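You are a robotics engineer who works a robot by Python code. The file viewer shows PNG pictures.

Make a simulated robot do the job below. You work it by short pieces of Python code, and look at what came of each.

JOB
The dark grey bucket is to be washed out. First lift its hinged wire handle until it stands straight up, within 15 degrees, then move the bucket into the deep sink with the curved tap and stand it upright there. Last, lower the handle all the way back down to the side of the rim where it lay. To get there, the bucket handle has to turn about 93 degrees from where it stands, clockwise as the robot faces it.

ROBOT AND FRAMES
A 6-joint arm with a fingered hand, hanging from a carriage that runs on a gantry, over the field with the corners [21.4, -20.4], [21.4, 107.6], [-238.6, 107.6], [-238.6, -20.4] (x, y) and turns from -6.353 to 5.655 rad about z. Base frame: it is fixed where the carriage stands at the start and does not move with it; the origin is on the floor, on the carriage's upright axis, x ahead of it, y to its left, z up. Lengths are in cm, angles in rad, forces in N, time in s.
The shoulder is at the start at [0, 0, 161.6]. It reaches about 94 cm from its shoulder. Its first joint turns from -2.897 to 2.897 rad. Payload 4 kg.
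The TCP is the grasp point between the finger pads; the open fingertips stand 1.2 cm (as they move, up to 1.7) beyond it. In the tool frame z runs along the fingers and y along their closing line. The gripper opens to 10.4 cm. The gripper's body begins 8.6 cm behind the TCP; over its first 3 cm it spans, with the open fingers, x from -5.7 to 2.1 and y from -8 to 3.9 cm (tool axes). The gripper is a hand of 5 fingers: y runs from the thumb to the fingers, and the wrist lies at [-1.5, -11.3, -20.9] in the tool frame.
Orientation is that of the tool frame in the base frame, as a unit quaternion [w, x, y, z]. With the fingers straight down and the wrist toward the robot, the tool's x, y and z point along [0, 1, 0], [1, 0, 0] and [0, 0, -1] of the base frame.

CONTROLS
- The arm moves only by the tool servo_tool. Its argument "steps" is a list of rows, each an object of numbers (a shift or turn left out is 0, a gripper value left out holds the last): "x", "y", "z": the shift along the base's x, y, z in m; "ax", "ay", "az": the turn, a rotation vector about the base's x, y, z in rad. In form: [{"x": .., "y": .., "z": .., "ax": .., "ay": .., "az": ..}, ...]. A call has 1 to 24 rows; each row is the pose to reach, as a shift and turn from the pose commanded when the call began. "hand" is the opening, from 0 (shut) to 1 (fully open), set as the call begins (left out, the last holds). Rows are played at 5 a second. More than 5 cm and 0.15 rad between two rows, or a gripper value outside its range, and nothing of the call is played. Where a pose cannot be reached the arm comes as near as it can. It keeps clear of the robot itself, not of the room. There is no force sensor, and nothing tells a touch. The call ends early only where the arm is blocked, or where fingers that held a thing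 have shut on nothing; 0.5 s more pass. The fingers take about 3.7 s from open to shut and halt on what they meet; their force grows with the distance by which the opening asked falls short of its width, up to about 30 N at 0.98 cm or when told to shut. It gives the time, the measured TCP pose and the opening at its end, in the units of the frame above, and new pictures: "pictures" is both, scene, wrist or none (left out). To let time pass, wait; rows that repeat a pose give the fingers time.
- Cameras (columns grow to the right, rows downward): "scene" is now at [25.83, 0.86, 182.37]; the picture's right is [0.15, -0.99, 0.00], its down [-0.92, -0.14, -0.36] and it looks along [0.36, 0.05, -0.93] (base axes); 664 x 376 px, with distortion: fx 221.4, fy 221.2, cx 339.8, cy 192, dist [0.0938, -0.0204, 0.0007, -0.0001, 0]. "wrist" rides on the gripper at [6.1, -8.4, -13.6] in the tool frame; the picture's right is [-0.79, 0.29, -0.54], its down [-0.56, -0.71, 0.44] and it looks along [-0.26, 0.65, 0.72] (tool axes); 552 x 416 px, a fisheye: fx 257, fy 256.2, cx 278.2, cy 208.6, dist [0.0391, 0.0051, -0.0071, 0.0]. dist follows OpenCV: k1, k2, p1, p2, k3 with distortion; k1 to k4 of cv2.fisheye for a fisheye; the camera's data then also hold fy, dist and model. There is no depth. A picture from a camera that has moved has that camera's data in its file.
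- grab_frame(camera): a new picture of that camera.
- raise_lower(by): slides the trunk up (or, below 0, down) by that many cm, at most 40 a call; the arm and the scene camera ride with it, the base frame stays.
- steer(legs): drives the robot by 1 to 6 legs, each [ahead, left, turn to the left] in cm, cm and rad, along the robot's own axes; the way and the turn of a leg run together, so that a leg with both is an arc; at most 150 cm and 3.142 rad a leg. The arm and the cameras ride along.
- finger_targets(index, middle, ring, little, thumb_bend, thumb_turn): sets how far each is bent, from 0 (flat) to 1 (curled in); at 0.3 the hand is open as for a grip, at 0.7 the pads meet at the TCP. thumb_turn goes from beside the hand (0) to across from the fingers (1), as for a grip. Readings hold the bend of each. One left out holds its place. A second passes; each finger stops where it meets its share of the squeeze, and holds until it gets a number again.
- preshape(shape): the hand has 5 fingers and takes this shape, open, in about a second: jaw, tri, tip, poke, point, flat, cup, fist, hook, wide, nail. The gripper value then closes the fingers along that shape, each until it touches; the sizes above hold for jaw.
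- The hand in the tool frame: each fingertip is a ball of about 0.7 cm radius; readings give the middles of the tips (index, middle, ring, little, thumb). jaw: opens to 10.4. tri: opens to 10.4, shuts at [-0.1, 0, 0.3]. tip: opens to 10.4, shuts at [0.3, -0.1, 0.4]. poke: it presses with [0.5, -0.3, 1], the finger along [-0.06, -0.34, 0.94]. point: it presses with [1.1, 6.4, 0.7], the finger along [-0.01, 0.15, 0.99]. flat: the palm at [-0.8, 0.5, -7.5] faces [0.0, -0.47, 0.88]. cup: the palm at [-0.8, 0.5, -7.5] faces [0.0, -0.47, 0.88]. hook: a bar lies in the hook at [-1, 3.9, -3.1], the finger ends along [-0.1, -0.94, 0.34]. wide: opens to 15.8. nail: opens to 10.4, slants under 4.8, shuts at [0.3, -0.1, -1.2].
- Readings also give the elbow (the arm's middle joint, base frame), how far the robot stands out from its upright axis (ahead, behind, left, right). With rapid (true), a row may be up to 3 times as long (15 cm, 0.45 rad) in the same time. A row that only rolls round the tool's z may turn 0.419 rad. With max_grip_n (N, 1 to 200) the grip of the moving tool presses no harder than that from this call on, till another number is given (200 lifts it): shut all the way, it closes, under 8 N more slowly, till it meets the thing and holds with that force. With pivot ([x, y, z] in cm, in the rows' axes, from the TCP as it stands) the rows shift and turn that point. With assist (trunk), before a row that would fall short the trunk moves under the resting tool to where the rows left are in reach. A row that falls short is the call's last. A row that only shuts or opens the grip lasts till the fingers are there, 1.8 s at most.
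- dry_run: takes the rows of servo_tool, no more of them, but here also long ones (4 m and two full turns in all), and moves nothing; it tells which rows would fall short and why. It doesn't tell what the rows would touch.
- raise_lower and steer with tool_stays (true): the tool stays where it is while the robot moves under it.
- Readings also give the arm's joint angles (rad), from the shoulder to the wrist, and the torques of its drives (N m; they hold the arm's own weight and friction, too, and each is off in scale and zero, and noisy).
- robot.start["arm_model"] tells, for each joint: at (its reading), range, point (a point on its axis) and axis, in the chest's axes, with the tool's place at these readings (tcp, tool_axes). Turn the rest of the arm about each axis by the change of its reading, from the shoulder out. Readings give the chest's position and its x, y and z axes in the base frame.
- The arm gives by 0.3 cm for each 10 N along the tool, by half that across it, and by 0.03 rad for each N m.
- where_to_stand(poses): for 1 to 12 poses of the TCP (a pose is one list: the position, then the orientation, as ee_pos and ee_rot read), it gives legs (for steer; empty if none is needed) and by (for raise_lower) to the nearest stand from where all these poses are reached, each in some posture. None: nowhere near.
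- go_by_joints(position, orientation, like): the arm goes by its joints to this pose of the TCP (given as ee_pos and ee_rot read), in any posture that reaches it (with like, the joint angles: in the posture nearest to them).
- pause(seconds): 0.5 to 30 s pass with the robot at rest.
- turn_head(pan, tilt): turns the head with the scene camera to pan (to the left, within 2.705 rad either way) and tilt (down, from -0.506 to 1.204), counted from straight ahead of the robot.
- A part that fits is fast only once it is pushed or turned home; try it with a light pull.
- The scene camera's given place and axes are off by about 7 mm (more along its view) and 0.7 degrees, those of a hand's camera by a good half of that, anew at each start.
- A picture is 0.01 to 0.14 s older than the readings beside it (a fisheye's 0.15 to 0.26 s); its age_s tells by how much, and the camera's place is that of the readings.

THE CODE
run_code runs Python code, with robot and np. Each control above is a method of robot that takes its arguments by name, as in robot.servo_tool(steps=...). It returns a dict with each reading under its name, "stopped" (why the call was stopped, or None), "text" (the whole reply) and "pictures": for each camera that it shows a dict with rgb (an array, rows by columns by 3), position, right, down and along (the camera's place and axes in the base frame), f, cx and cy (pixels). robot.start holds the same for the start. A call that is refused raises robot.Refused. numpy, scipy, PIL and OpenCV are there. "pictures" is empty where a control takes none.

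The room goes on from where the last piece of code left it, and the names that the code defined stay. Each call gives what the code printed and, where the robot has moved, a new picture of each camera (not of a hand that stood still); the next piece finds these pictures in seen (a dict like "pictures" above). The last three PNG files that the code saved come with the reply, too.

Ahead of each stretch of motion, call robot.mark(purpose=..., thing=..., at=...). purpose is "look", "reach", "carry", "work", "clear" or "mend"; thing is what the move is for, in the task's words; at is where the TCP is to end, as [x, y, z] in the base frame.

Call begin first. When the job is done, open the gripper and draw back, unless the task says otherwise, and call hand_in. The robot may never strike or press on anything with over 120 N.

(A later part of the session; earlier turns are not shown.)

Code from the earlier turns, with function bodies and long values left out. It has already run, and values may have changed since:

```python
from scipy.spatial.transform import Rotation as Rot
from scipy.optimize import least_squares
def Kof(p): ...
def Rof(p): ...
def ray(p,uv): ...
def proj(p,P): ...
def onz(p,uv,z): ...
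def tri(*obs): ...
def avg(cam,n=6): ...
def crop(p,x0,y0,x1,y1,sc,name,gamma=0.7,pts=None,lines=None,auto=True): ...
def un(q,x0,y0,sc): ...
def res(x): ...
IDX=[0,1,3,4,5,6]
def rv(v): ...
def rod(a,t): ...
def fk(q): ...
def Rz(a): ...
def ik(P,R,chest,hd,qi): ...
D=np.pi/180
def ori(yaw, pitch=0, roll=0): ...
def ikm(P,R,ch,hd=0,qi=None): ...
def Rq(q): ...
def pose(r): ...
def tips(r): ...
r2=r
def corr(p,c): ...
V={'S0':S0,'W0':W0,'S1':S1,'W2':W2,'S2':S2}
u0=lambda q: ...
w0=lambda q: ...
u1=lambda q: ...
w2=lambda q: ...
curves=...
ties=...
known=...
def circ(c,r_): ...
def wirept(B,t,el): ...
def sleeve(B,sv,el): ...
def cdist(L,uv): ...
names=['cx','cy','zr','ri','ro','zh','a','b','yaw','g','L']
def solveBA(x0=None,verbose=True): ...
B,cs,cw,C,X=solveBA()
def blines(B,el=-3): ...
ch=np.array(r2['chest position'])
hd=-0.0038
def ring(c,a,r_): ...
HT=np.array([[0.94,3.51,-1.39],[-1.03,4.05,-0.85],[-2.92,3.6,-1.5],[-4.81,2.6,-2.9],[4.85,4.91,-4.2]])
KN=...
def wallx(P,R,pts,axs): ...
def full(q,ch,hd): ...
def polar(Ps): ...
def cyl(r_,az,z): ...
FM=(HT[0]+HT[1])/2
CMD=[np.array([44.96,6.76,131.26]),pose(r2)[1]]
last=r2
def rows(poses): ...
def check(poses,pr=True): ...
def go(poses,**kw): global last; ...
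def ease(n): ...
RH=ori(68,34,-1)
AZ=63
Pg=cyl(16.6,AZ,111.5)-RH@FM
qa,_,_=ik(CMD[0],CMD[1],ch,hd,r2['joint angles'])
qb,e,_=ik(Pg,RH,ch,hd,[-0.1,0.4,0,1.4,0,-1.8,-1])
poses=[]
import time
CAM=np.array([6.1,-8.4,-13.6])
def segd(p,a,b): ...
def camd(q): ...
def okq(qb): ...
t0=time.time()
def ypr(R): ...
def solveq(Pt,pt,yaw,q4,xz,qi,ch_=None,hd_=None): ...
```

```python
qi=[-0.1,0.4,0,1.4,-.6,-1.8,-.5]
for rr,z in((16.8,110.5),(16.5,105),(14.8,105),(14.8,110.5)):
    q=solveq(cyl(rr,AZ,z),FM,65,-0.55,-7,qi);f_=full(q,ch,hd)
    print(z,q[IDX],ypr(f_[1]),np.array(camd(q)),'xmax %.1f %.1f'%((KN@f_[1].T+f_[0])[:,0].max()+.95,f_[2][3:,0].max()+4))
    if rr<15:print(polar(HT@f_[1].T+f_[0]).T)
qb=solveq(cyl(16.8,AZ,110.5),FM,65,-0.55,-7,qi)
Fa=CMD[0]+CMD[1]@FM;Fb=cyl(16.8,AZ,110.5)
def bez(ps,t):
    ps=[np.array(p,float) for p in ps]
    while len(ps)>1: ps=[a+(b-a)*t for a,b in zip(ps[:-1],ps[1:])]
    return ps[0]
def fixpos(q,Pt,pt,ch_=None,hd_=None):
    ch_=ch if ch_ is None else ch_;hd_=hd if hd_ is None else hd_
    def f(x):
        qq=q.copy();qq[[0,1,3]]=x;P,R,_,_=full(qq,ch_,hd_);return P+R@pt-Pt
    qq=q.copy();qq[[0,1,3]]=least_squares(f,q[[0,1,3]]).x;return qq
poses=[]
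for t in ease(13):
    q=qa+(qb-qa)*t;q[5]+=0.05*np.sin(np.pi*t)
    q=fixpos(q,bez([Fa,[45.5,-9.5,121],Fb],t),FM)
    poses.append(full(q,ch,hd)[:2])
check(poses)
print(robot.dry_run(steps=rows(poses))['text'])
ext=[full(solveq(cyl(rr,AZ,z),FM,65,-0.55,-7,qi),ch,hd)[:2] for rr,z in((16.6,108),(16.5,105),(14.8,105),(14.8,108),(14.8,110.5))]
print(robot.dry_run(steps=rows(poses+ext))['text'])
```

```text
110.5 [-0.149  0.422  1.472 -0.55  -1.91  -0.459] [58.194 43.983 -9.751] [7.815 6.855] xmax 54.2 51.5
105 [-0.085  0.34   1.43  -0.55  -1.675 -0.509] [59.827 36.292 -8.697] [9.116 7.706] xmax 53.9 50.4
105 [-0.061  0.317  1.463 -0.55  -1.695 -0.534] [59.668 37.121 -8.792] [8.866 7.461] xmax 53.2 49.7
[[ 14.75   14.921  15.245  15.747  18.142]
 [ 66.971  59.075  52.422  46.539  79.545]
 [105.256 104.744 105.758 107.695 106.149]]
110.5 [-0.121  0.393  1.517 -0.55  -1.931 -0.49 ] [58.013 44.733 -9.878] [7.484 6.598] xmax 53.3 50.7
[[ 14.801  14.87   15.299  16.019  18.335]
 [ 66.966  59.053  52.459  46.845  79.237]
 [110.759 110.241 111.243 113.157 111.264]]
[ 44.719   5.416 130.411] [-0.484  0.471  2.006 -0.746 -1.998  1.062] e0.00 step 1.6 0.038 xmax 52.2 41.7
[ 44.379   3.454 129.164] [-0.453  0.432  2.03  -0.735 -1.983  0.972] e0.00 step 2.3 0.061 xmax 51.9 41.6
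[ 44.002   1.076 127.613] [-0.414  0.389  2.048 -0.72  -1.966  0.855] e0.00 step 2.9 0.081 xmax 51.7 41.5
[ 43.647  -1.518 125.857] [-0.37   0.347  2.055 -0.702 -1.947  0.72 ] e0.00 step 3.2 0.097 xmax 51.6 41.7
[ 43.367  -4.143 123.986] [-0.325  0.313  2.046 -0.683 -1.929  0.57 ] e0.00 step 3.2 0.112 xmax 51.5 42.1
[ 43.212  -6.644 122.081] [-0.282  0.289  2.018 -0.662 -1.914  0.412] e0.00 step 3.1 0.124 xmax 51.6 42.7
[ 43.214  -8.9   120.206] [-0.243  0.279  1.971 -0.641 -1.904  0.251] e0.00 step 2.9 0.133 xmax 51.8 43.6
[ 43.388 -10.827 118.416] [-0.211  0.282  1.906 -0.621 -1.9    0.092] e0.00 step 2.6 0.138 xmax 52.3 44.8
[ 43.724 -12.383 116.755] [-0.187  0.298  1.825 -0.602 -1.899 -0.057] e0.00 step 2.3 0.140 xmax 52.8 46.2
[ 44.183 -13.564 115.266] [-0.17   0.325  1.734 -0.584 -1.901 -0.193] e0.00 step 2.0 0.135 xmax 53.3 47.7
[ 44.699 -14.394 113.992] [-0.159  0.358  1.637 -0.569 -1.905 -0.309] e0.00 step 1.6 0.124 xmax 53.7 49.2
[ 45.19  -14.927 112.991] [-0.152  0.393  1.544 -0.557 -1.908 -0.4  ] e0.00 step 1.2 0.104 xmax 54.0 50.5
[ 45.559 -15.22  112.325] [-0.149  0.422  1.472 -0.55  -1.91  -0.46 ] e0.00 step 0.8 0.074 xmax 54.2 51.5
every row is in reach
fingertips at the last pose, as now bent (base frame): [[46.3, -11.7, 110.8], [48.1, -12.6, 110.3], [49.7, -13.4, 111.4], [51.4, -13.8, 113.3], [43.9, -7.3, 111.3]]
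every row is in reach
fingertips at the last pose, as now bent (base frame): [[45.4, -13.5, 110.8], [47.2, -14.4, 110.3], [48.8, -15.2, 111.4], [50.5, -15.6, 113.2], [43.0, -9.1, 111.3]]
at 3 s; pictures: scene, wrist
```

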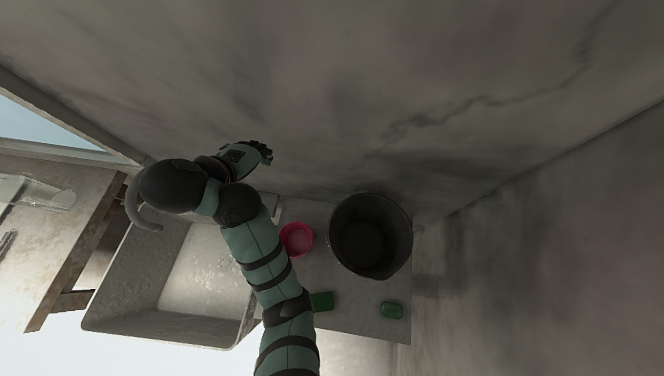

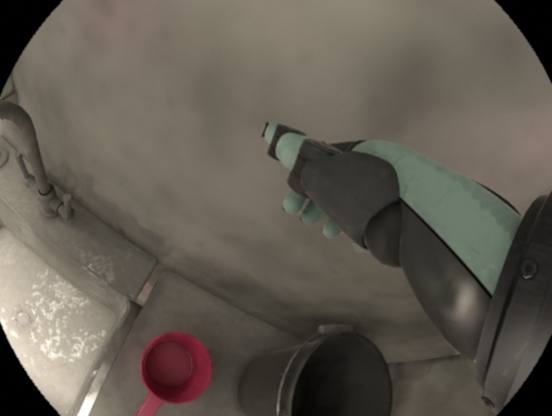

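```python
Pc,Rc=full(solveq(cyl(14.8,AZ,105),FM,65,-0.55,-7,qi),ch,hd)[:2]
robot.mark(purpose="reach",thing="bucket handle",at=[float(v) for v in Pc])
r3=go(poses)
S3=avg('scene',8);W3=avg('wrist',8)
print(polar(tips(r3)))
crop(corr(W3,cw),0,0,552,416,2,'a.png',lines=blines(B),pts=tips(r3))
crop(corr(S3,cs),290,160,430,290,7,'b.png',pts=tips(r3))
```

```text
stopped None err [-0.029  0.03  -0.035] [0.001 0.007 0.003] 
 q [-0.148, 0.426, 0.0, 1.466, -0.541, -1.911, -0.471] tq [-0.12, 17.87, 0.3, 8.6, 0.23, 0.01, 0.03] 
 grip 3.98 [0.59, 0.53, 0.58, 0.67, 0.76, 0.13] [[0.85, 3.35, -1.6], [-0.98, 3.7, -1.13], [-2.92, 3.05, -1.63], [-4.82, 2.13, -3.02], [4.96, 4.79, -4.23]] chest [-1.39, -20.0, 161.61]
[[ 16.834  66.49  110.992]
 [ 16.817  60.063 110.626]
 [ 16.968  53.851 111.657]
 [ 17.687  48.652 113.502]
 [ 20.222  78.234 111.377]]
at 7 s; pictures: scene, wrist, a.png, b.png
```

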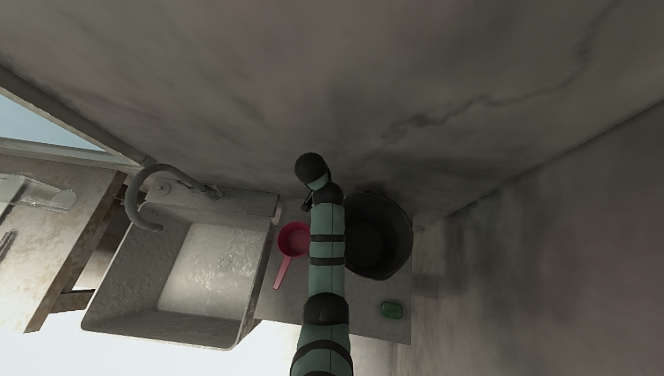

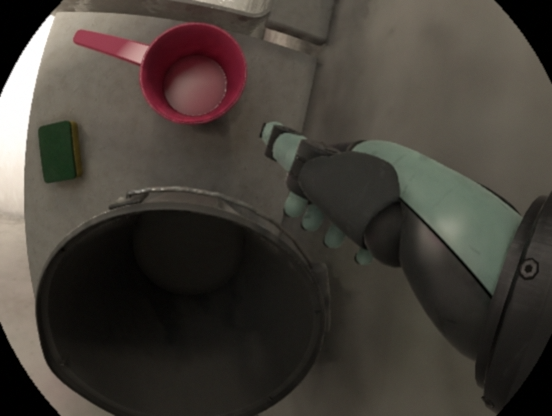

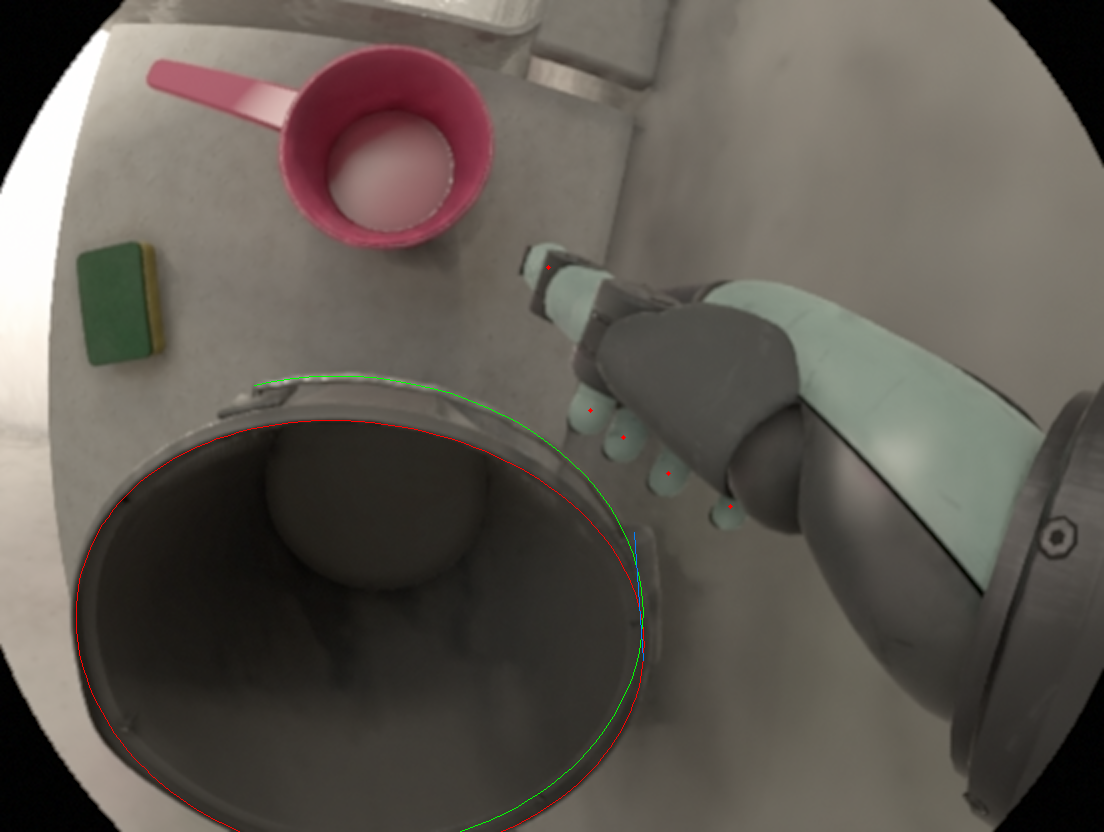

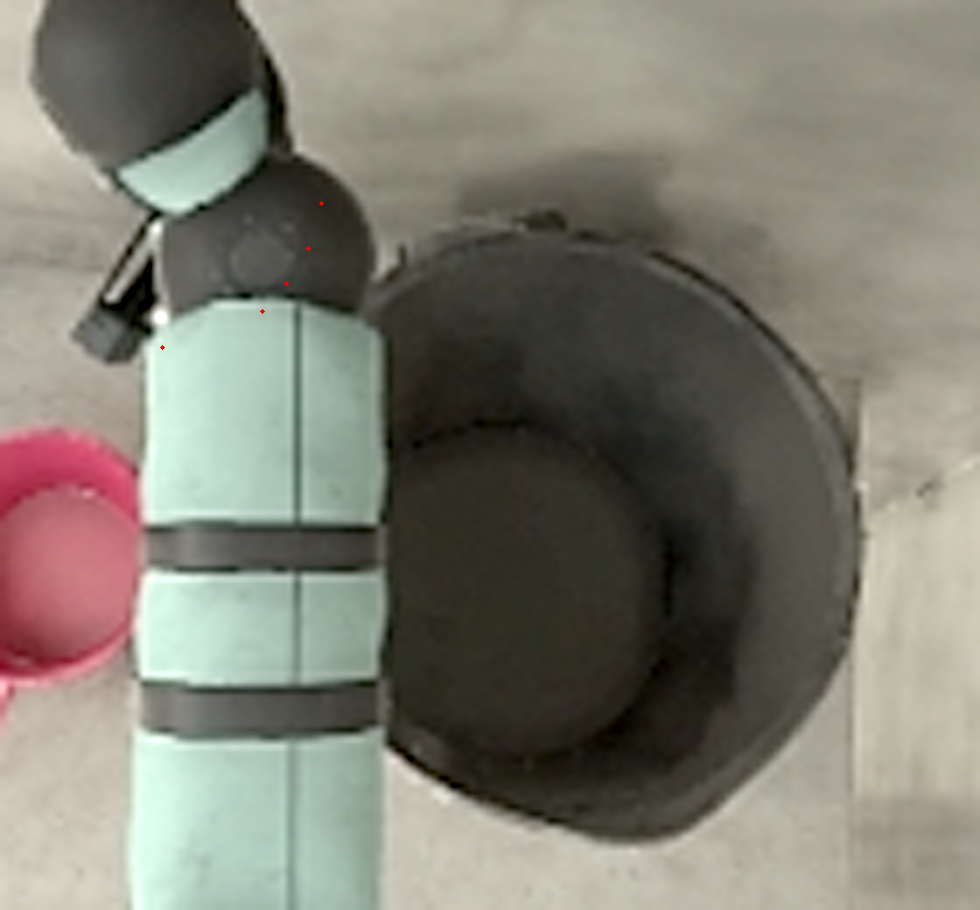

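```python
crop(W3,95,170,255,250,7,'a.png',gamma=0.9)
crop(W3,220,185,380,345,6,'b.png',gamma=0.9)
crop(S3,70,155,330,360,4,'c.png')
```

```text
at 7 s; pictures: a.png, b.png, c.png
```

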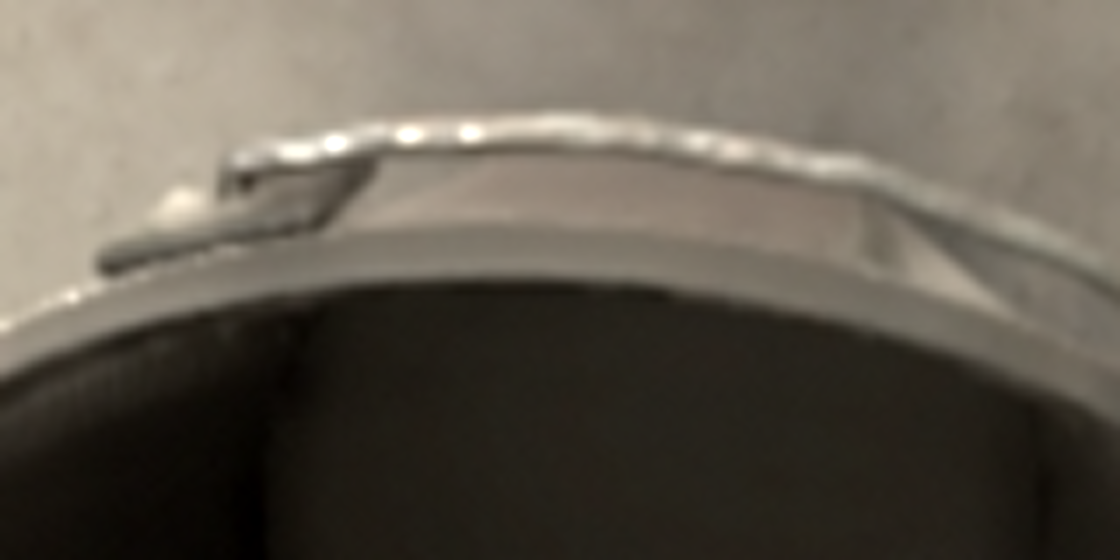

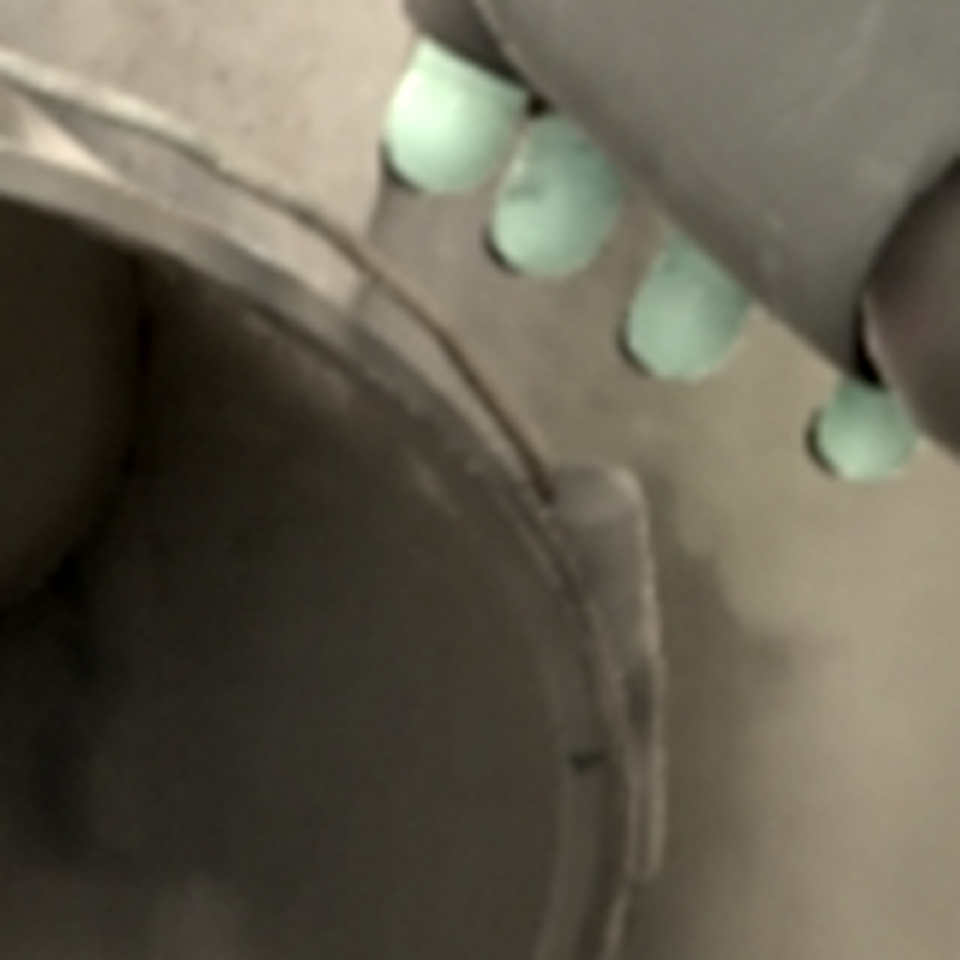

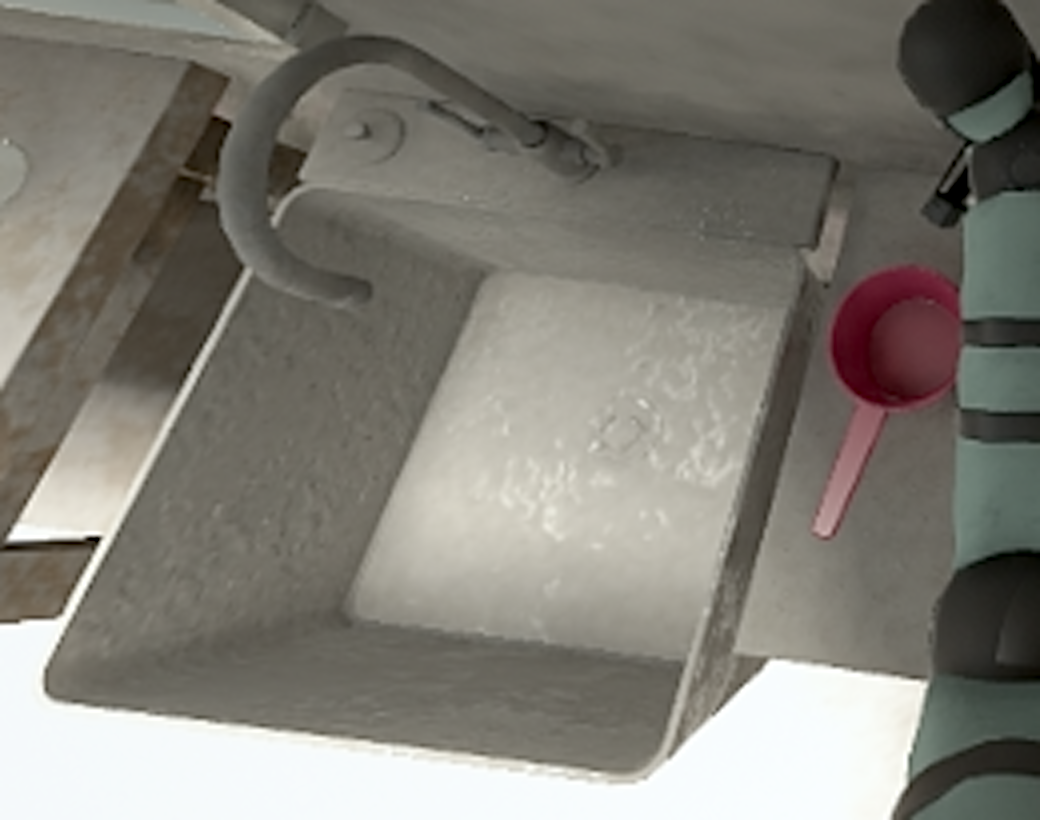

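```python
wa=lambda q:un(q,95,170,7);wb=lambda q:un(q,220,185,6);w3=lambda q:un(q,0,0,2);s3=lambda q:un(q,70,155,4)
V['W3']=W3;V['S3']=S3
curves+=[('ri','W3',wa([(5,385),(150,328),(350,291),(550,281),(750,303),(950,358),(1100,416)])),
('ri','W3',wa([(400,226),(550,223),(700,238),(900,281),(1100,353)])),
('ri','W3',wb([(250,250),(340,312),(430,390)])),
('ro','W3',w3([(72,600),(80,550),(105,500),(150,455)])),('ri','W3',w3([(96,610),(103,555)])),('ri','W3',wb([(558,780),(548,900)])),('ro','W3',wb([(630,790),(618,890)])),
('wire','W3',wa([(290,154),(410,134),(560,129),(700,143),(840,170),(1000,230)])),('wire','W3',wb([(300,208),(380,268),(445,338),(510,425)]))]
ties['gL'].append(('W3',wb((594,494))))
ties['c1'].append(('W3',w3((654,88))))
ties['scooptip']=[('W3',w3((150,72))),('S3',s3((822,536))),('S0',un((834,528),120,170,4))]
ties['tapbase'].append(('S3',s3((533,133))))
ties['floorBR']=[('W0',un((675,715),0,170,4)),('W2',un((240,632),0,0,2))]
ties['spot']=[('W3',wb((585,761))),('W2',w2((788,168)))]
ties['counterBL']=[('W3',w3((636,116))),('W2',w3((331,540))),('S3',s3((855,168)))]
known+=[('W3',wb((445,135)),tips(r3)[0]),('W3',wb((550,220)),tips(r3)[1]),('W3',wb((680,325)),tips(r3)[2]),('W3',wb((863,433)),tips(r3)[3])]
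def rdist(p,uv,L,signed=False):
    ds=ray(p,uv).reshape(-1,3);out=[];Q=L-p['position']
    for d in ds:
        E=Q-np.outer(Q@d,d);a=E[:-1];v=E[1:]-a
        t=np.clip(-(a*v).sum(1)/(v*v).sum(1),0,1);e=a+v*t[:,None];i=np.argmin((e*e).sum(1))
        out.append((np.linalg.norm(e[i])*(np.sign(np.cross(v[i],e[i])@d) if signed else 1),p['f']/np.linalg.norm(Q[i])))
    return np.array(out)
def solveBA():
    tn=[k for k in ties if k not in('gL','gR')]
    def unpack(x):
        B=dict(zip(names,x[:11]));cs,cw=x[11:17],x[17:23]
        C={k:corr(p,cs if k[0]=='S' else cw) for k,p in V.items()}
        o=23+3*len(tn)
        for i,k in enumerate(V): C[k]=corr(C[k],x[o+6*i:o+6*i+6])
        X=dict(zip(tn,x[23:o].reshape(-1,3)));X['gL'],X['gR']=sleeve(B,[B['L'],-B['L']],-3)
        return B,cs,cw,C,X
    def f(x):
        B,cs,cw,C,X=unpack(x);r=[]
        rim=circ([B['cx'],B['cy'],B['zr']],(B['ri']+B['ro'])/2);rho=(B['ro']-B['ri'])/2;wi_=wirept(B,np.linspace(-100,100,101),-3)
        for m,v,uv in curves:
            if m=='wire': d=rdist(C[v],uv,wi_,True);r+=list(d[:,0]*d[:,1]/0.7)
            else: d=rdist(C[v],uv,rim);r+=list((d[:,0]-rho)*d[:,1]/0.7)
        for k,ob in ties.items():
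            for v,uv in ob: r+=list((proj(C[v],X[k])-uv)/0.8)
        for v,uv,P in known: r+=list((proj(C[v],P)-uv)/(3 if v[0]=='W' else 1))
        r+=list(cs/[.5,.5,.7,.5,.5,.5])+list(cw/[.3,.3,.4,.3,.3,.3])+list(x[23+3*len(tn):]/0.07)
        return np.array(r)
    x0=np.r_[39.65,-27.1,109.2,13.1,13.9,107.7,14.8,14.7,20.4,14.5,4.3,cs,cw,np.concatenate([tri(*[(V[v],uv) for v,uv in ties[k]])[0] for k in tn]),np.zeros(6*len(V))]
    o=least_squares(f,x0,loss='soft_l1',max_nfev=40);sd=np.sqrt(np.diag(np.linalg.inv(o.jac.T@o.jac)))
    B,cs_,cw_,C,X=unpack(o.x)
    print({k:(round(float(v),2),round(float(e),2)) for (k,v),e in zip(B.items(),sd)},'\n',cs_,cw_,'rms',np.sqrt(np.mean(o.fun**2)));print(np.round(o.fun[:-6*len(V)],1))
    for k in X:print(k,X[k])
    return B,cs_,cw_,C,X
B,cs,cw,C,X=solveBA()
print(polar(tips(r3)))
crop(C['W3'],20,160,400,416,3,'a.png',lines=blines(B),pts=tips(r3))
```

```text
{'cx': (39.58, 0.14), 'cy': (-26.87, 0.19), 'zr': (109.03, 0.27), 'ri': (13.3, 0.09), 'ro': (13.93, 0.1), 'zh': (107.39, 0.25), 'a': (14.52, 0.12), 'b': (14.6, 0.12), 'yaw': (19.0, 0.55), 'g': (14.73, 0.13), 'L': (4.23, 0.11)} 
 [ 0.054  0.239 -0.033 -0.13   0.044 -0.161] [-0.047  0.118 -0.102  0.431  0.186  0.267] rms 0.9341048070751982
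[ 0.7  0.4  0.2 -0.  -0.2  0.  -0.5  0.1 -0.4 -0.  -0.2 -0.2 -0.2  0.3  0.2  0.2  2.2  0.2 -1.8 -0.8 -0.5  1.4  0.4 -0.5  0.1 -0.2 -0.1 -0.6 -0.3
  0.   0.1 -0.4 -1.  -0.1  0.3  0.4 -0.1 -0.1 -0.6  0.7  2.   1.2  0.5 -0.1 -0.7 -1.6 -0.7 -0.2 -0.4  0.1 -0.4  0.3  1.  -0.3  0.3  0.2  0.2 -0.1
  0.  -0.2 -0.6 -1.   0.6 -0.1 -0.5 -0.5 -0.6 -0.1 -0.2 -0.4 -0.4  0.3  0.3  0.7  0.2 -0.6 -0.4  0.4 -0.3 -0.7 -0.7 -2.  -1.  -0.7 -0.7 -0.1  1.4
 -0.  -0.5 -0.7  0.1  0.5  0.7  0.5  6.9  5.   5.4  6.1  1.9  0.6  0.2 -0.4 -0.6 -0.1 -0.2  1.3  0.5 -0.1  0.5  0.2 -0.5 -0.2  0.2  0.1  0.3 -0.1
  0.5 -1.3 -1.4 -0.2 -0.  -0.4 -0.1 -0.3  0.4 -0.6  0.3 -0.6 -0.1 -0.5  0.8  0.7 -0.9  1.5  0.2 -0.6 -1.   0.6  0.3 -0.6  0.2  0.5 -0.8  0.2 -0.1
  0.3  0.1 -0.6  0.3  0.4  0.1 -0.1 -0.2  0.2 -0.1  0.4  0.1 -0.4  0.1 -0.7 -0.1  0.7  0.  -0.1 -0.   0.1 -0.2  0.4 -0.7 -0.3 -0.4 -0.2  0.2 -0.4
 -0.2  0.3 -0.2 -0.2  0.5 -0.2 -0.9 -0.5  0.5 -1.4  1.4  0.   0.1  0.  -0.1  0.8  0.3  2.  -0.1  0.1 -0.2  0.4  0.3 -1.2 -0.1  0.6 -0.7  0.2  0.3
 -0.2 -0.  -0.5  0.2 -0.3  0.2 -0.8  0.1  0.5 -0.  -0.3  0.1 -0.3 -0.2  0.4 -0.3  1.4  0.6  0.9]
c1 [56.198 14.151 85.152]
drain [23.783 42.43  53.947]
tapbase [51.067 41.822 94.487]
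taptip [ 31.876  41.915 106.163]
sinkFL [-2.085 67.706 86.467]
floorFL [-0.446 66.241 55.665]
counterFR [  6.382 -48.361  82.117]
scooptip [17.634  3.796 92.003]
floorBR [42.909 16.455 47.503]
spot [ 52.214 -22.072 108.583]
counterBL [55.622 11.471 83.823]
gL [ 52.113 -18.078 106.614]
gR [ 54.87  -26.083 106.614]
[[ 16.609  65.904 110.992]
 [ 16.612  59.393 110.626]
 [ 16.785  53.116 111.657]
 [ 17.525  47.896 113.502]
 [ 19.967  77.888 111.377]]
at 7 s; pictures: a.png
```

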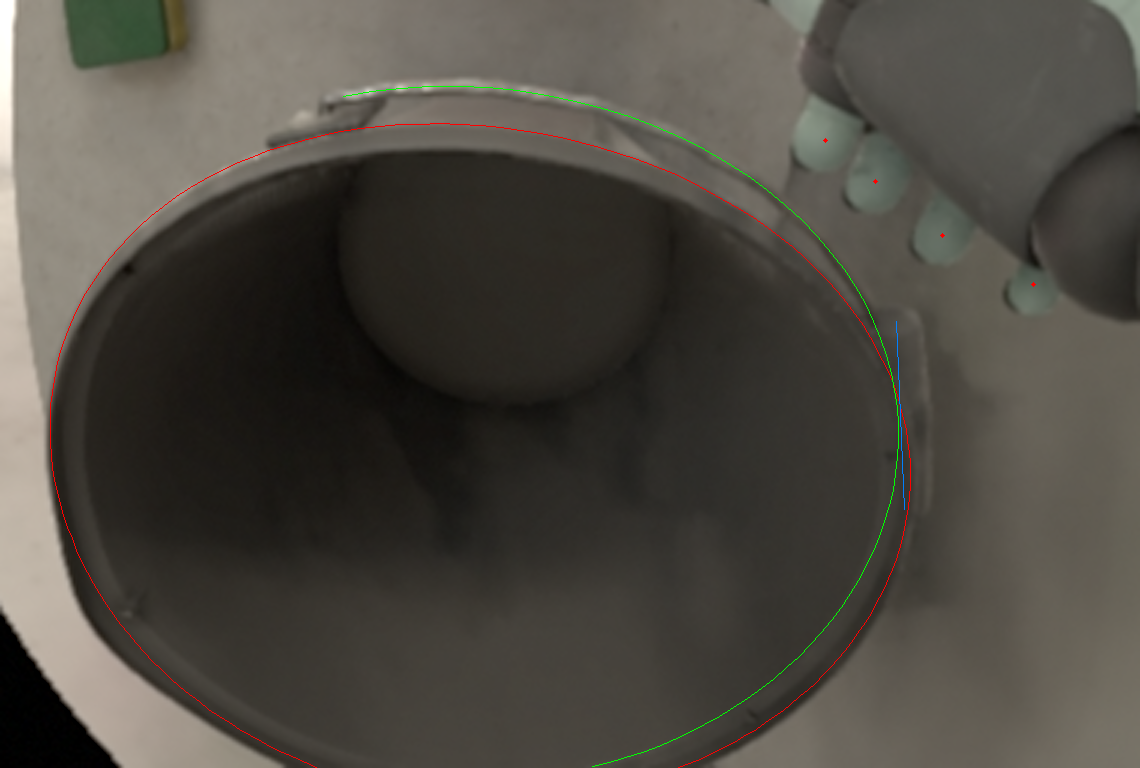

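```python
HT=np.array(r3['fingertips']);FM=(HT[0]+HT[1])/2;AZ=62.5
def hp(rr,z,az=None,yaw=64.5,q4=-0.55,xz=-7): return full(solveq(cyl(rr,AZ if az is None else az,z),FM,yaw,q4,xz,qi),ch,hd)[:2]
poses=[hp(*a) for a in((16.55,110),(16.45,108.8),(16.35,107.4),(16.25,106.1),(16.0,105.3),(15.5,105.0),(15.05,105.0),(14.85,105.1))]
check(poses)
r4=go(poses)
W4=avg('wrist',8)
print(polar(tips(r4)))
crop(corr(W4,cw),0,120,420,416,3,'a.png',lines=blines(B),pts=tips(r4))
crop(W4,230,150,390,330,6,'b.png',gamma=0.9)
```

```text
[ 45.502 -15.249 111.402] [-0.141  0.409  1.466 -0.55  -1.877 -0.456] e0.00 step 0.9 0.021 xmax 54.2 51.4
[ 45.45  -15.379 110.099] [-0.127  0.39   1.461 -0.55  -1.827 -0.466] e0.00 step 1.3 0.029 xmax 54.1 51.1
[ 45.399 -15.514 108.575] [-0.11   0.368  1.451 -0.55  -1.767 -0.479] e0.00 step 1.5 0.035 xmax 54.0 50.8
[ 45.349 -15.642 107.158] [-0.094  0.349  1.439 -0.55  -1.71  -0.492] e0.00 step 1.4 0.033 xmax 54.0 50.5
[ 45.233 -15.885 106.291] [-0.081  0.335  1.435 -0.55  -1.676 -0.504] e0.00 step 0.9 0.019 xmax 53.8 50.2
[ 45.002 -16.332 105.979] [-0.071  0.325  1.441 -0.551 -1.669 -0.513] e0.01 step 0.6 0.003 xmax 53.6 50.0
[ 44.794 -16.727 105.994] [-0.065  0.319  1.449 -0.551 -1.674 -0.52 ] e0.00 step 0.4 0.004 xmax 53.4 49.8
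[ 44.702 -16.9   106.109] [-0.063  0.318  1.455 -0.55  -1.681 -0.522] e0.00 step 0.2 0.004 xmax 53.3 49.7
stopped None err [0.208 0.07  0.081] [0.    0.001 0.006] 
 q [-0.061, 0.319, 0.0, 1.452, -0.534, -1.681, -0.543] tq [-0.41, 16.29, 0.64, 8.5, 0.05, 0.22, 0.18] 
 grip 3.98 [0.59, 0.53, 0.58, 0.67, 0.76, 0.13] [[0.85, 3.35, -1.6], [-0.98, 3.7, -1.13], [-2.92, 3.05, -1.63], [-4.82, 2.13, -3.02], [4.96, 4.79, -4.23]] chest [-1.4, -20.0, 161.61]
[[ 14.992  65.608 105.36 ]
 [ 15.083  58.42  104.998]
 [ 15.182  51.445 106.017]
 [ 15.752  45.553 107.897]
 [ 18.268  78.872 106.093]]
at 9 s; pictures: scene, wrist, a.png, b.png
```

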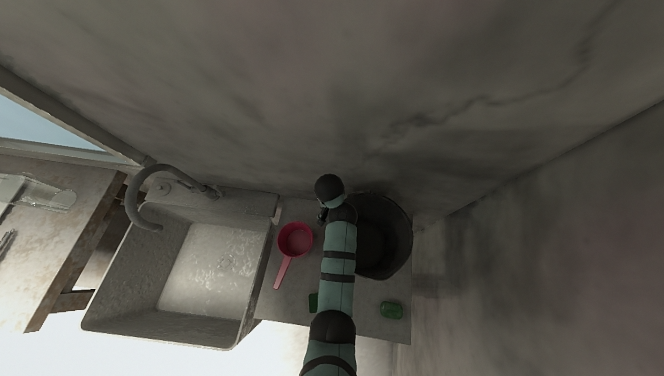

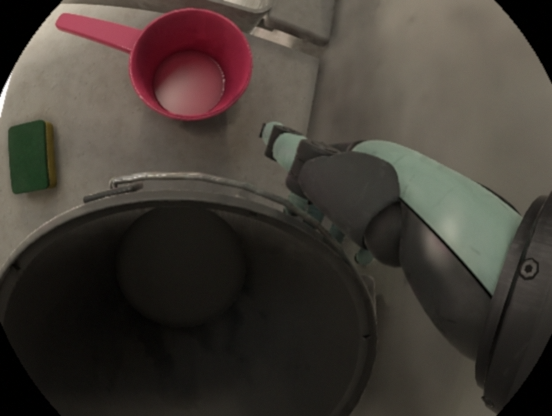

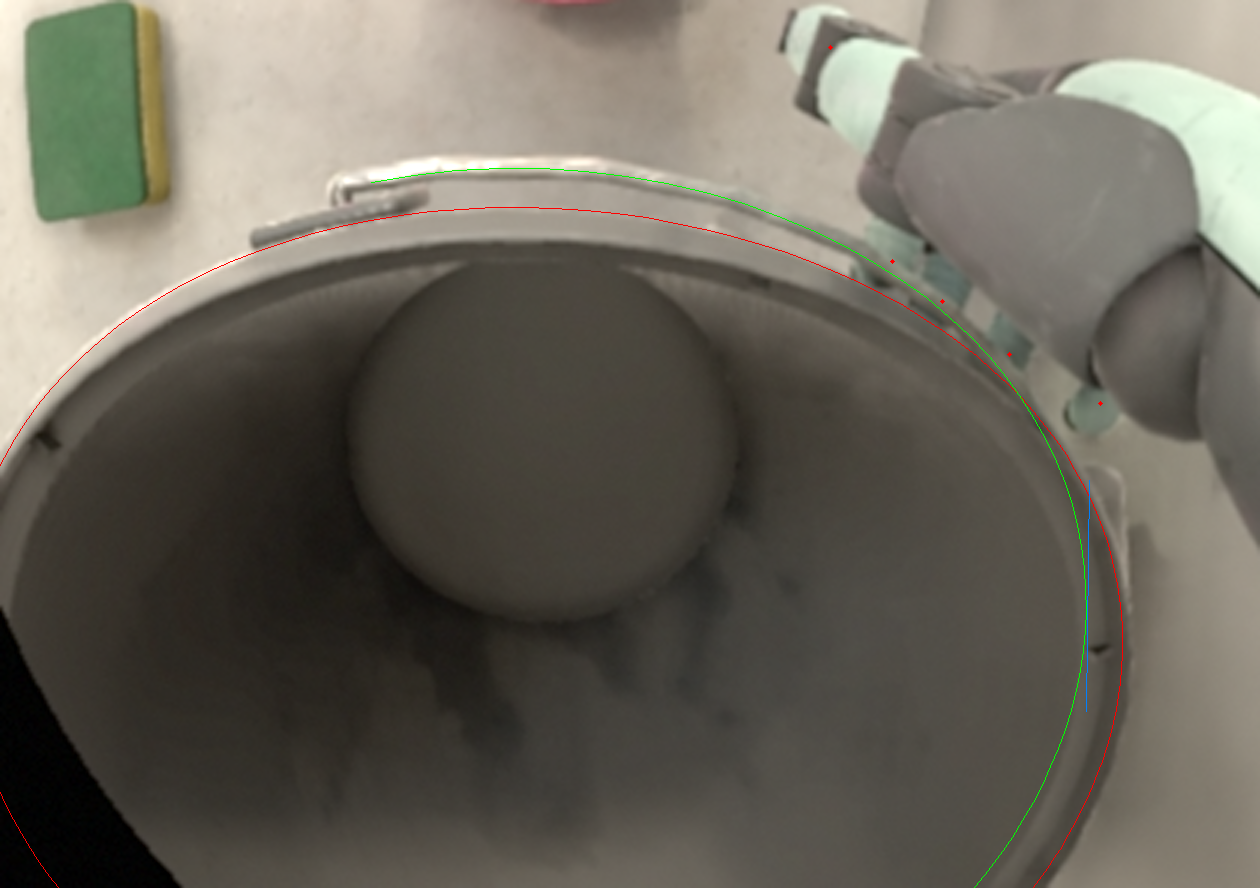

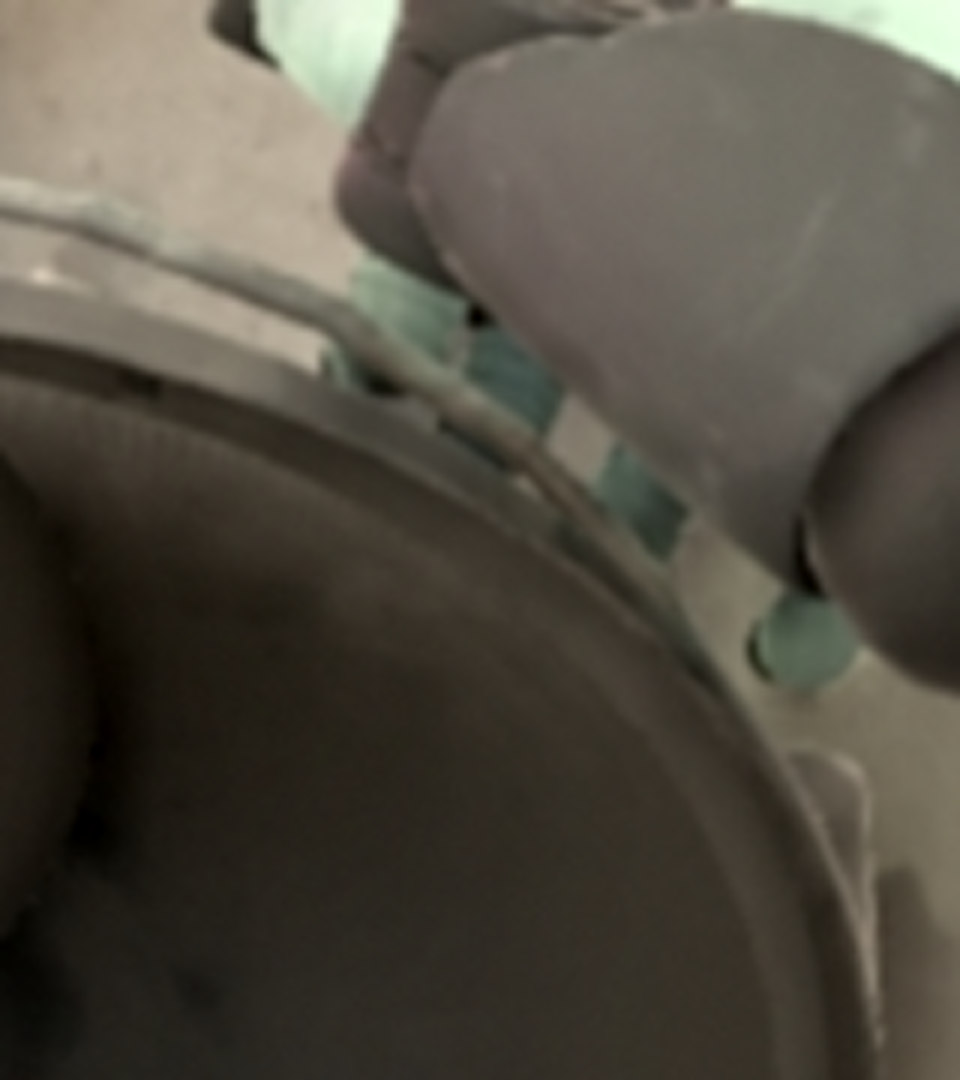

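```python
def hframe(B,e):
    u=np.array([np.cos(B['yaw']*D),np.sin(B['yaw']*D),0]);h=np.array([-u[1],u[0],0]);z=np.array([0,0,1.])
    return np.array([B['cx'],B['cy'],B['zh']]),np.array([u*np.cos(e*D)+z*np.sin(e*D),h,-u*np.sin(e*D)+z*np.cos(e*D)]).T
def wire_in_tool(P,R,e,B_=None):
    B_=B if B_ is None else B_
    t=np.linspace(-70,70,281);Wp=wirept(B_,t,e);sv=B_['a']*np.sin(t*D);m=np.abs(sv)<B_['L'];Wp[m]=sleeve(B_,sv[m],e)
    T=(Wp-P)@R;out=[]
    for k in range(4):
        i=np.argmin(np.linalg.norm(T-HT[k],axis=1));d=T[i]-HT[k]
        out.append('%s(%.1f %.1f|%.1f)'%('S' if m[i] else 'w',d[1],d[2],np.linalg.norm(d)-0.7-(0.9 if m[i] else 0.18)))
    return ' '.join(out)
# e, t at the index, wire offset from the index tip (tool y,z), yaw, q4, xz
plan=[(15,47,(-0.75,-0.5),64.5,-0.55,-7),(21,47,(-0.55,-0.7),63,-0.5,-7),(27,46,(-0.1,-0.95),59,-0.4,-7.5),(34,44,(0.3,-1.1),53,-0.25,-8),(42,39,(0.5,-1.2),45,-0.05,-7),
(50,32,(0.5,-1.4),37,0.15,-5),(58,23,(0.6,-1.7),29,0.3,-3),(66,15,(0.7,-1.8),23,0.4,-1.2),(74,10.5,(0.7,-1.8),19.5,0.48,0),(82,10,(0.7,-1.8),19,0.55,0),(88,10,(0.7,-1.8),19,0.62,0)]
def planpose(e,t,off,yaw,q4,xz):
    sv=B['a']*np.sin(t*D);w=np.clip((30-t)/13,0,1)
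    Wp=wirept(B,t,e)*(1-w)+w*sleeve(B,sv,e)
    return solveq(Wp,HT[0]+[0,*off],yaw,q4,xz,[0,0.3,0,1.7,q4,-1.9,-.5])
for pl in plan:
    q=planpose(*pl);P,R,_,_=full(q,ch,hd)
    print(pl[0],q[IDX],ypr(R).round(0),np.array(camd(q)).round(1),polar(P+R@FM)[0].round(1),wire_in_tool(P,R,pl[0]))
```

```text
15 [-0.102  0.363  1.505 -0.55  -1.854 -0.494] [58. 42. -9.] [8.  6.9] [ 14.5  62.7 108.9] w(-0.7 -0.5|0.0) w(-1.2 -1.0|0.7) w(-0.9 -0.3|0.1) w(-0.3 1.4|0.6)
21 [-0.104  0.354  1.548 -0.5   -1.892 -0.519] [ 57.  42. -10.] [7.6 6.6] [ 14.   63.5 109.9] w(-0.5 -0.7|0.0) w(-1.1 -1.3|0.8) w(-0.8 -0.7|0.2) w(-0.3 0.9|0.2)
27 [-0.092  0.324  1.628 -0.4   -1.911 -0.562] [ 53.  40. -10.] [7.4 6.3] [ 13.1  64.  111. ] w(-0.1 -0.9|0.1) w(-0.7 -1.6|0.9) w(-0.4 -1.2|0.4) w(0.0 0.4|-0.5)
34 [-0.074  0.279  1.735 -0.25  -1.911 -0.624] [ 47.  36. -10.] [7.1 5.9] [ 12.2  64.6 112.4] w(0.3 -1.0|0.2) w(-0.2 -1.9|1.1) w(0.0 -1.6|0.7) w(0.4 -0.1|-0.4)
42 [-0.046  0.247  1.828 -0.05  -1.914 -0.704] [41. 31. -8.] [6.8 5.5] [ 11.1  63.2 114. ] w(0.5 -1.1|0.4) w(-0.0 -2.0|1.2) w(0.3 -1.9|1.0) w(0.8 -0.5|0.1)
50 [-0.01   0.224  1.905  0.15  -1.919 -0.784] [35. 25. -6.] [6.4 5. ] [  9.7  60.2 115.6] w(0.5 -1.2|0.5) w(0.0 -2.3|1.4) w(0.3 -2.1|1.3) S(0.9 -1.0|-0.2)
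58 [ 0.041  0.212  1.982  0.3   -1.937 -0.825] [28. 20. -3.] [6.1 4.7] [  8.   53.3 117.8] w(0.5 -1.0|0.2) w(0.0 -1.8|1.0) S(0.4 -1.8|0.3) S(1.1 -0.2|-0.5)
66 [ 0.097  0.186  2.055  0.4   -1.954 -0.856] [23. 17. -1.] [5.8 4.5] [  5.7  47.9 119.1] w(0.6 -1.1|0.5) S(0.2 -2.2|0.6) S(0.8 -1.6|0.2) S(1.6 -0.1|-0.0)
74 [ 0.141  0.148  2.122  0.48  -1.964 -0.903] [19. 15. -0.] [5.6 4.2] [  3.5  48.5 119.7] S(0.7 -1.8|0.3) S(0.3 -2.3|0.7) S(1.0 -1.8|0.4) S(1.9 -0.4|0.3)
82 [ 0.168  0.099  2.193  0.55  -1.964 -0.979] [19. 12. -0.] [5.3 3.9] [  1.9  74.6 120.1] S(0.7 -1.8|0.3) S(0.3 -2.3|0.7) S(1.0 -1.8|0.4) S(1.9 -0.4|0.4)
88 [ 0.186  0.06   2.24   0.62  -1.962 -1.059] [19. 11. -0.] [5.  3.6] [  1.7 122.2 120.2] S(0.7 -1.8|0.3) S(0.3 -2.3|0.7) S(1.0 -1.8|0.4) S(1.9 -0.4|0.4)
at 9 s; pictures: none, as the robot has not moved
```

```python
def solveq2(Pt,pt,yaw,q4,q5,ch_=None,hd_=None,qi=None):
    ch_=ch if ch_ is None else ch_;hd_=hd if hd_ is None else hd_
    def mk(x): return np.array([x[0],x[1],0,x[2],q4,q5,x[3]])
    def f(x):
        P,R,_,_=full(mk(x),ch_,hd_)
        return np.r_[P+R@pt-Pt,((np.arctan2(R[1,0],R[0,0])/D-90-yaw+180)%360-180)*0.3]
    return mk(least_squares(f,[0,0.3,1.7,-.4] if qi is None else qi).x)
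plan=[(15,47,(-0.75,-0.5),65,-0.55,-1.85),(21,47,(-0.55,-0.7),65,-0.55,-1.9),(27,47,(-0.25,-0.87),65,-0.55,-1.92),(34,47,(0.0,-0.9),62,-0.5,-1.92),(42,47,(0.2,-0.95),55,-0.36,-1.92),
(50,46,(0.4,-1.0),45,-0.2,-1.92)]
for e,t,off,yaw,q4,q5 in plan:
    q=solveq2(wirept(B,t,e),HT[0]+[0,*off],yaw,q4,q5);P,R,_,_=full(q,ch,hd)
    print(e,q[IDX],ypr(R).round(0),np.array(camd(q)).round(1),polar(P+R@FM)[0].round(1),wire_in_tool(P,R,e))
plan3=[(58,2.8,35,-0.1,-1.92),(66,0,24,0.02,-1.93),(74,-2,14,0.14,-1.95),(80,-2.9,9,0.2,-1.96)]
for e,sv,yaw,q4,q5 in plan3:
    q=solveq2(sleeve(B,sv,e),np.array([-4.8,2.9,-4.7]),yaw,q4,q5);P,R,_,_=full(q,ch,hd)
    print(e,q[IDX],ypr(R).round(0),np.array(camd(q)).round(1),polar(P+R@FM)[0].round(1),wire_in_tool(P,R,e))
```

```text
15 [-0.101  0.36   1.509 -0.55  -1.85  -0.503] [ 59.  42. -10.] [8.  6.9] [ 14.5  62.7 108.9] w(-0.7 -0.5|0.0) w(-1.2 -1.0|0.7) w(-0.9 -0.3|0.1) w(-0.3 1.4|0.7)
21 [-0.107  0.363  1.535 -0.55  -1.9   -0.502] [ 58.  44. -10.] [7.6 6.7] [ 14.   63.5 109.9] w(-0.5 -0.7|0.0) w(-1.1 -1.2|0.8) w(-0.9 -0.6|0.2) w(-0.4 1.1|0.4)
27 [-0.104  0.334  1.612 -0.55  -1.92  -0.509] [ 57.  43. -12.] [7.4 6.5] [ 13.3  64.7 111. ] w(-0.2 -0.9|0.0) w(-0.9 -1.4|0.8) w(-0.8 -0.8|0.2) w(-0.4 0.9|0.1)
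34 [-0.095  0.286  1.722 -0.5   -1.92  -0.52 ] [ 52.  40. -15.] [7.4 6.5] [ 12.7  66.7 112.2] w(0.0 -0.9|0.0) w(-0.7 -1.5|0.8) w(-0.5 -1.0|0.3) w(-0.1 0.6|-0.2)
42 [-0.083  0.234  1.829 -0.36  -1.92  -0.551] [ 47.  36. -14.] [7.4 6.3] [ 11.9  70.3 113.3] w(0.2 -0.9|0.1) w(-0.4 -1.8|1.0) w(-0.2 -1.5|0.6) w(0.1 -0.0|-0.7)
50 [-0.067  0.183  1.928 -0.2   -1.92  -0.55 ] [ 39.  31. -12.] [7.5 6.3] [ 11.1  74.6 114.4] w(0.4 -0.8|0.1) w(-0.1 -1.9|1.2) w(0.2 -2.0|1.1) w(0.6 -0.8|0.1)
58 [-0.003  0.173  1.982 -0.1   -1.92  -0.536] [ 30.  27. -11.] [7.6 6.4] [  8.7  67.6 115.9] w(0.3 -1.8|1.1) w(-0.2 -2.8|2.1) w(0.1 -2.7|1.8) S(0.7 -1.5|0.1)
66 [ 0.056  0.165  2.025  0.02  -1.93  -0.51 ] [21. 23. -7.] [7.7 6.5] [  6.4  60.1 117. ] w(-0.3 -2.4|1.7) w(-0.7 -3.4|2.6) S(-0.1 -3.3|1.7) S(0.8 -1.6|0.2)
74 [ 0.104  0.157  2.064  0.14  -1.95  -0.481] [13. 21. -3.] [7.7 6.6] [  4.6  53.2 118. ] w(-1.0 -2.4|1.8) S(-1.2 -3.6|2.2) S(-0.3 -3.1|1.5) S(0.8 -1.7|0.2)
80 [ 0.134  0.141  2.099  0.2   -1.96  -0.47 ] [ 9. 20. -1.] [7.7 6.6] [  3.4  51.8 118.5] w(-1.5 -2.0|2.0) S(-1.4 -3.4|2.1) S(-0.5 -3.0|1.4) S(0.7 -1.7|0.2)
at 9 s; pictures: none, as the robot has not moved
```

```python
r=robot.finger_targets(little=0.3);last=r
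print(r['text']);print(polar(tips(r)))
HT=np.array(r['fingertips'])
plan=[(15,47,(-0.75,-0.5),65,-0.55,-1.85),(21,47,(-0.55,-0.7),64,-0.53,-1.9),(27,46,(-0.1,-0.92),61,-0.48,-1.93),(34,44,(0.3,-1.05),55,-0.4,-1.95),(42,40,(0.5,-1.15),46,-0.27,-1.96),
(50,33,(0.5,-1.3),36,-0.14,-1.96),(58,24,(0.5,-1.8),26,0,-1.96),(66,16,(0.5,-2),18,0.1,-1.96),(74,11,(0.4,-2),13,0.17,-1.96),(80,9.5,(0.3,-2),11,0.22,-1.96)]
def planpose(e,t,off,yaw,q4,q5):
    sv=B['a']*np.sin(t*D);w=np.clip((30-t)/13,0,1)
    Wp=wirept(B,t,e)*(1-w)+w*sleeve(B,sv,e)
    return solveq2(Wp,HT[0]+[0,*off],yaw,q4,q5)
for pl in plan:
    q=planpose(*pl);P,R,_,_=full(q,ch,hd)
    print(pl[0],q[IDX],ypr(R).round(0),np.array(camd(q)).round(1),polar(P+R@FM)[0].round(1),wire_in_tool(P,R,pl[0]))
```

```text
clock: 9.9
ee_pos: [44.86, -16.88, 106.28]
ee_rot: [-0.01, 0.227, 0.92, -0.319]
grip_width: 3.55
shape: fingers
bend: [0.59, 0.53, 0.58, 0.68, 0.76, 0.13]
fingertips: [[0.85, 3.35, -1.6], [-0.98, 3.7, -1.13], [-2.92, 3.05, -1.63], [-4.71, 1.66, -2.16], [4.96, 4.79, -4.23]]
joint angles: [-0.063, 0.318, 0.0, 1.463, -0.536, -1.679, -0.541]
joint torques: [-0.24, 13.11, 0.12, 6.58, 0.08, 0.23, 0.13]
elbow: [13.78, -18.78, 126.99]
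trunk travel left (down, up): [-56.6, 3.2]
robot x, y, heading: [-1.39, -20.02, -0.009]
stands out: [54.4, 9.4, 12.4, 9.4]
chest position: [-1.38, -19.99, 161.62]
chest axes: [[1.0, -0.0038, 0.0002], [0.0038, 1.0, 0.0001], [-0.0002, -0.0001, 1.0]]
head pan, tilt: [0.148, 1.201]
[[ 14.932  65.659 105.465]
 [ 15.02   58.433 105.115]
 [ 15.108  51.445 106.143]
 [ 14.805  44.629 107.613]
 [ 18.216  78.952 106.187]]
15 [-0.101  0.36   1.509 -0.55  -1.85  -0.503] [ 59.  42. -10.] [8.  6.9] [ 14.5  62.7 108.9] w(-0.7 -0.5|0.0) w(-1.2 -1.0|0.7) w(-0.9 -0.3|0.1) w(0.1 0.6|-0.2)
21 [-0.106  0.362  1.536 -0.53  -1.9   -0.505] [ 57.  43. -10.] [7.6 6.6] [ 14.   63.5 109.9] w(-0.5 -0.7|0.0) w(-1.1 -1.3|0.8) w(-0.8 -0.7|0.2) w(0.0 0.2|-0.7)
27 [-0.098  0.341  1.605 -0.48  -1.93  -0.514] [ 54.  42. -11.] [7.4 6.5] [ 13.1  63.9 111.1] w(-0.1 -0.9|0.0) w(-0.7 -1.6|0.8) w(-0.5 -1.0|0.3) w(0.4 -0.2|-0.5)
34 [-0.082  0.309  1.698 -0.4   -1.95  -0.508] [ 47.  40. -12.] [7.4 6.4] [ 12.2  64.4 112.5] w(0.3 -1.0|0.2) w(-0.3 -1.8|0.9) w(-0.1 -1.4|0.5) w(0.8 -0.6|0.2)
42 [-0.057  0.274  1.798 -0.27  -1.96  -0.507] [ 39.  35. -11.] [7.5 6.4] [ 11.1  64.3 114.1] w(0.5 -1.1|0.3) w(-0.0 -2.0|1.1) w(0.3 -1.7|0.8) w(1.2 -1.1|0.8)
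50 [-0.018  0.243  1.89  -0.14  -1.96  -0.497] [ 31.  30. -10.] [7.6 6.4] [  9.7  61.5 115.8] w(0.5 -1.2|0.5) w(0.0 -2.1|1.3) w(0.4 -1.9|1.1) S(1.5 -1.5|0.7)
58 [ 0.033  0.219  1.977  0.    -1.96  -0.503] [23. 25. -7.] [7.6 6.4] [  7.9  55.1 117.7] w(0.4 -1.1|0.4) w(0.0 -2.0|1.1) S(0.6 -1.9|0.4) S(1.9 -1.1|0.6)
66 [ 0.086  0.184  2.06   0.1   -1.96  -0.502] [16. 21. -5.] [7.6 6.4] [  5.7  50.3 119. ] w(0.4 -1.3|0.5) S(0.2 -2.3|0.8) S(1.0 -1.7|0.4) S(2.4 -1.1|1.1)
74 [ 0.129  0.143  2.128  0.17  -1.96  -0.516] [12. 19. -3.] [7.5 6.3] [  3.6  50.5 119.6] w(0.3 -1.3|1.1) S(0.3 -2.4|0.9) S(1.1 -1.9|0.6) S(2.7 -1.4|1.4)
80 [ 0.153  0.11   2.177  0.22  -1.96  -0.545] [10. 17. -2.] [7.3 6.2] [  2.2  61.9 119.8] S(0.3 -2.0|0.4) S(0.2 -2.5|0.9) S(1.1 -2.0|0.7) S(2.7 -1.5|1.5)
at 10 s; pictures: scene, wrist
```

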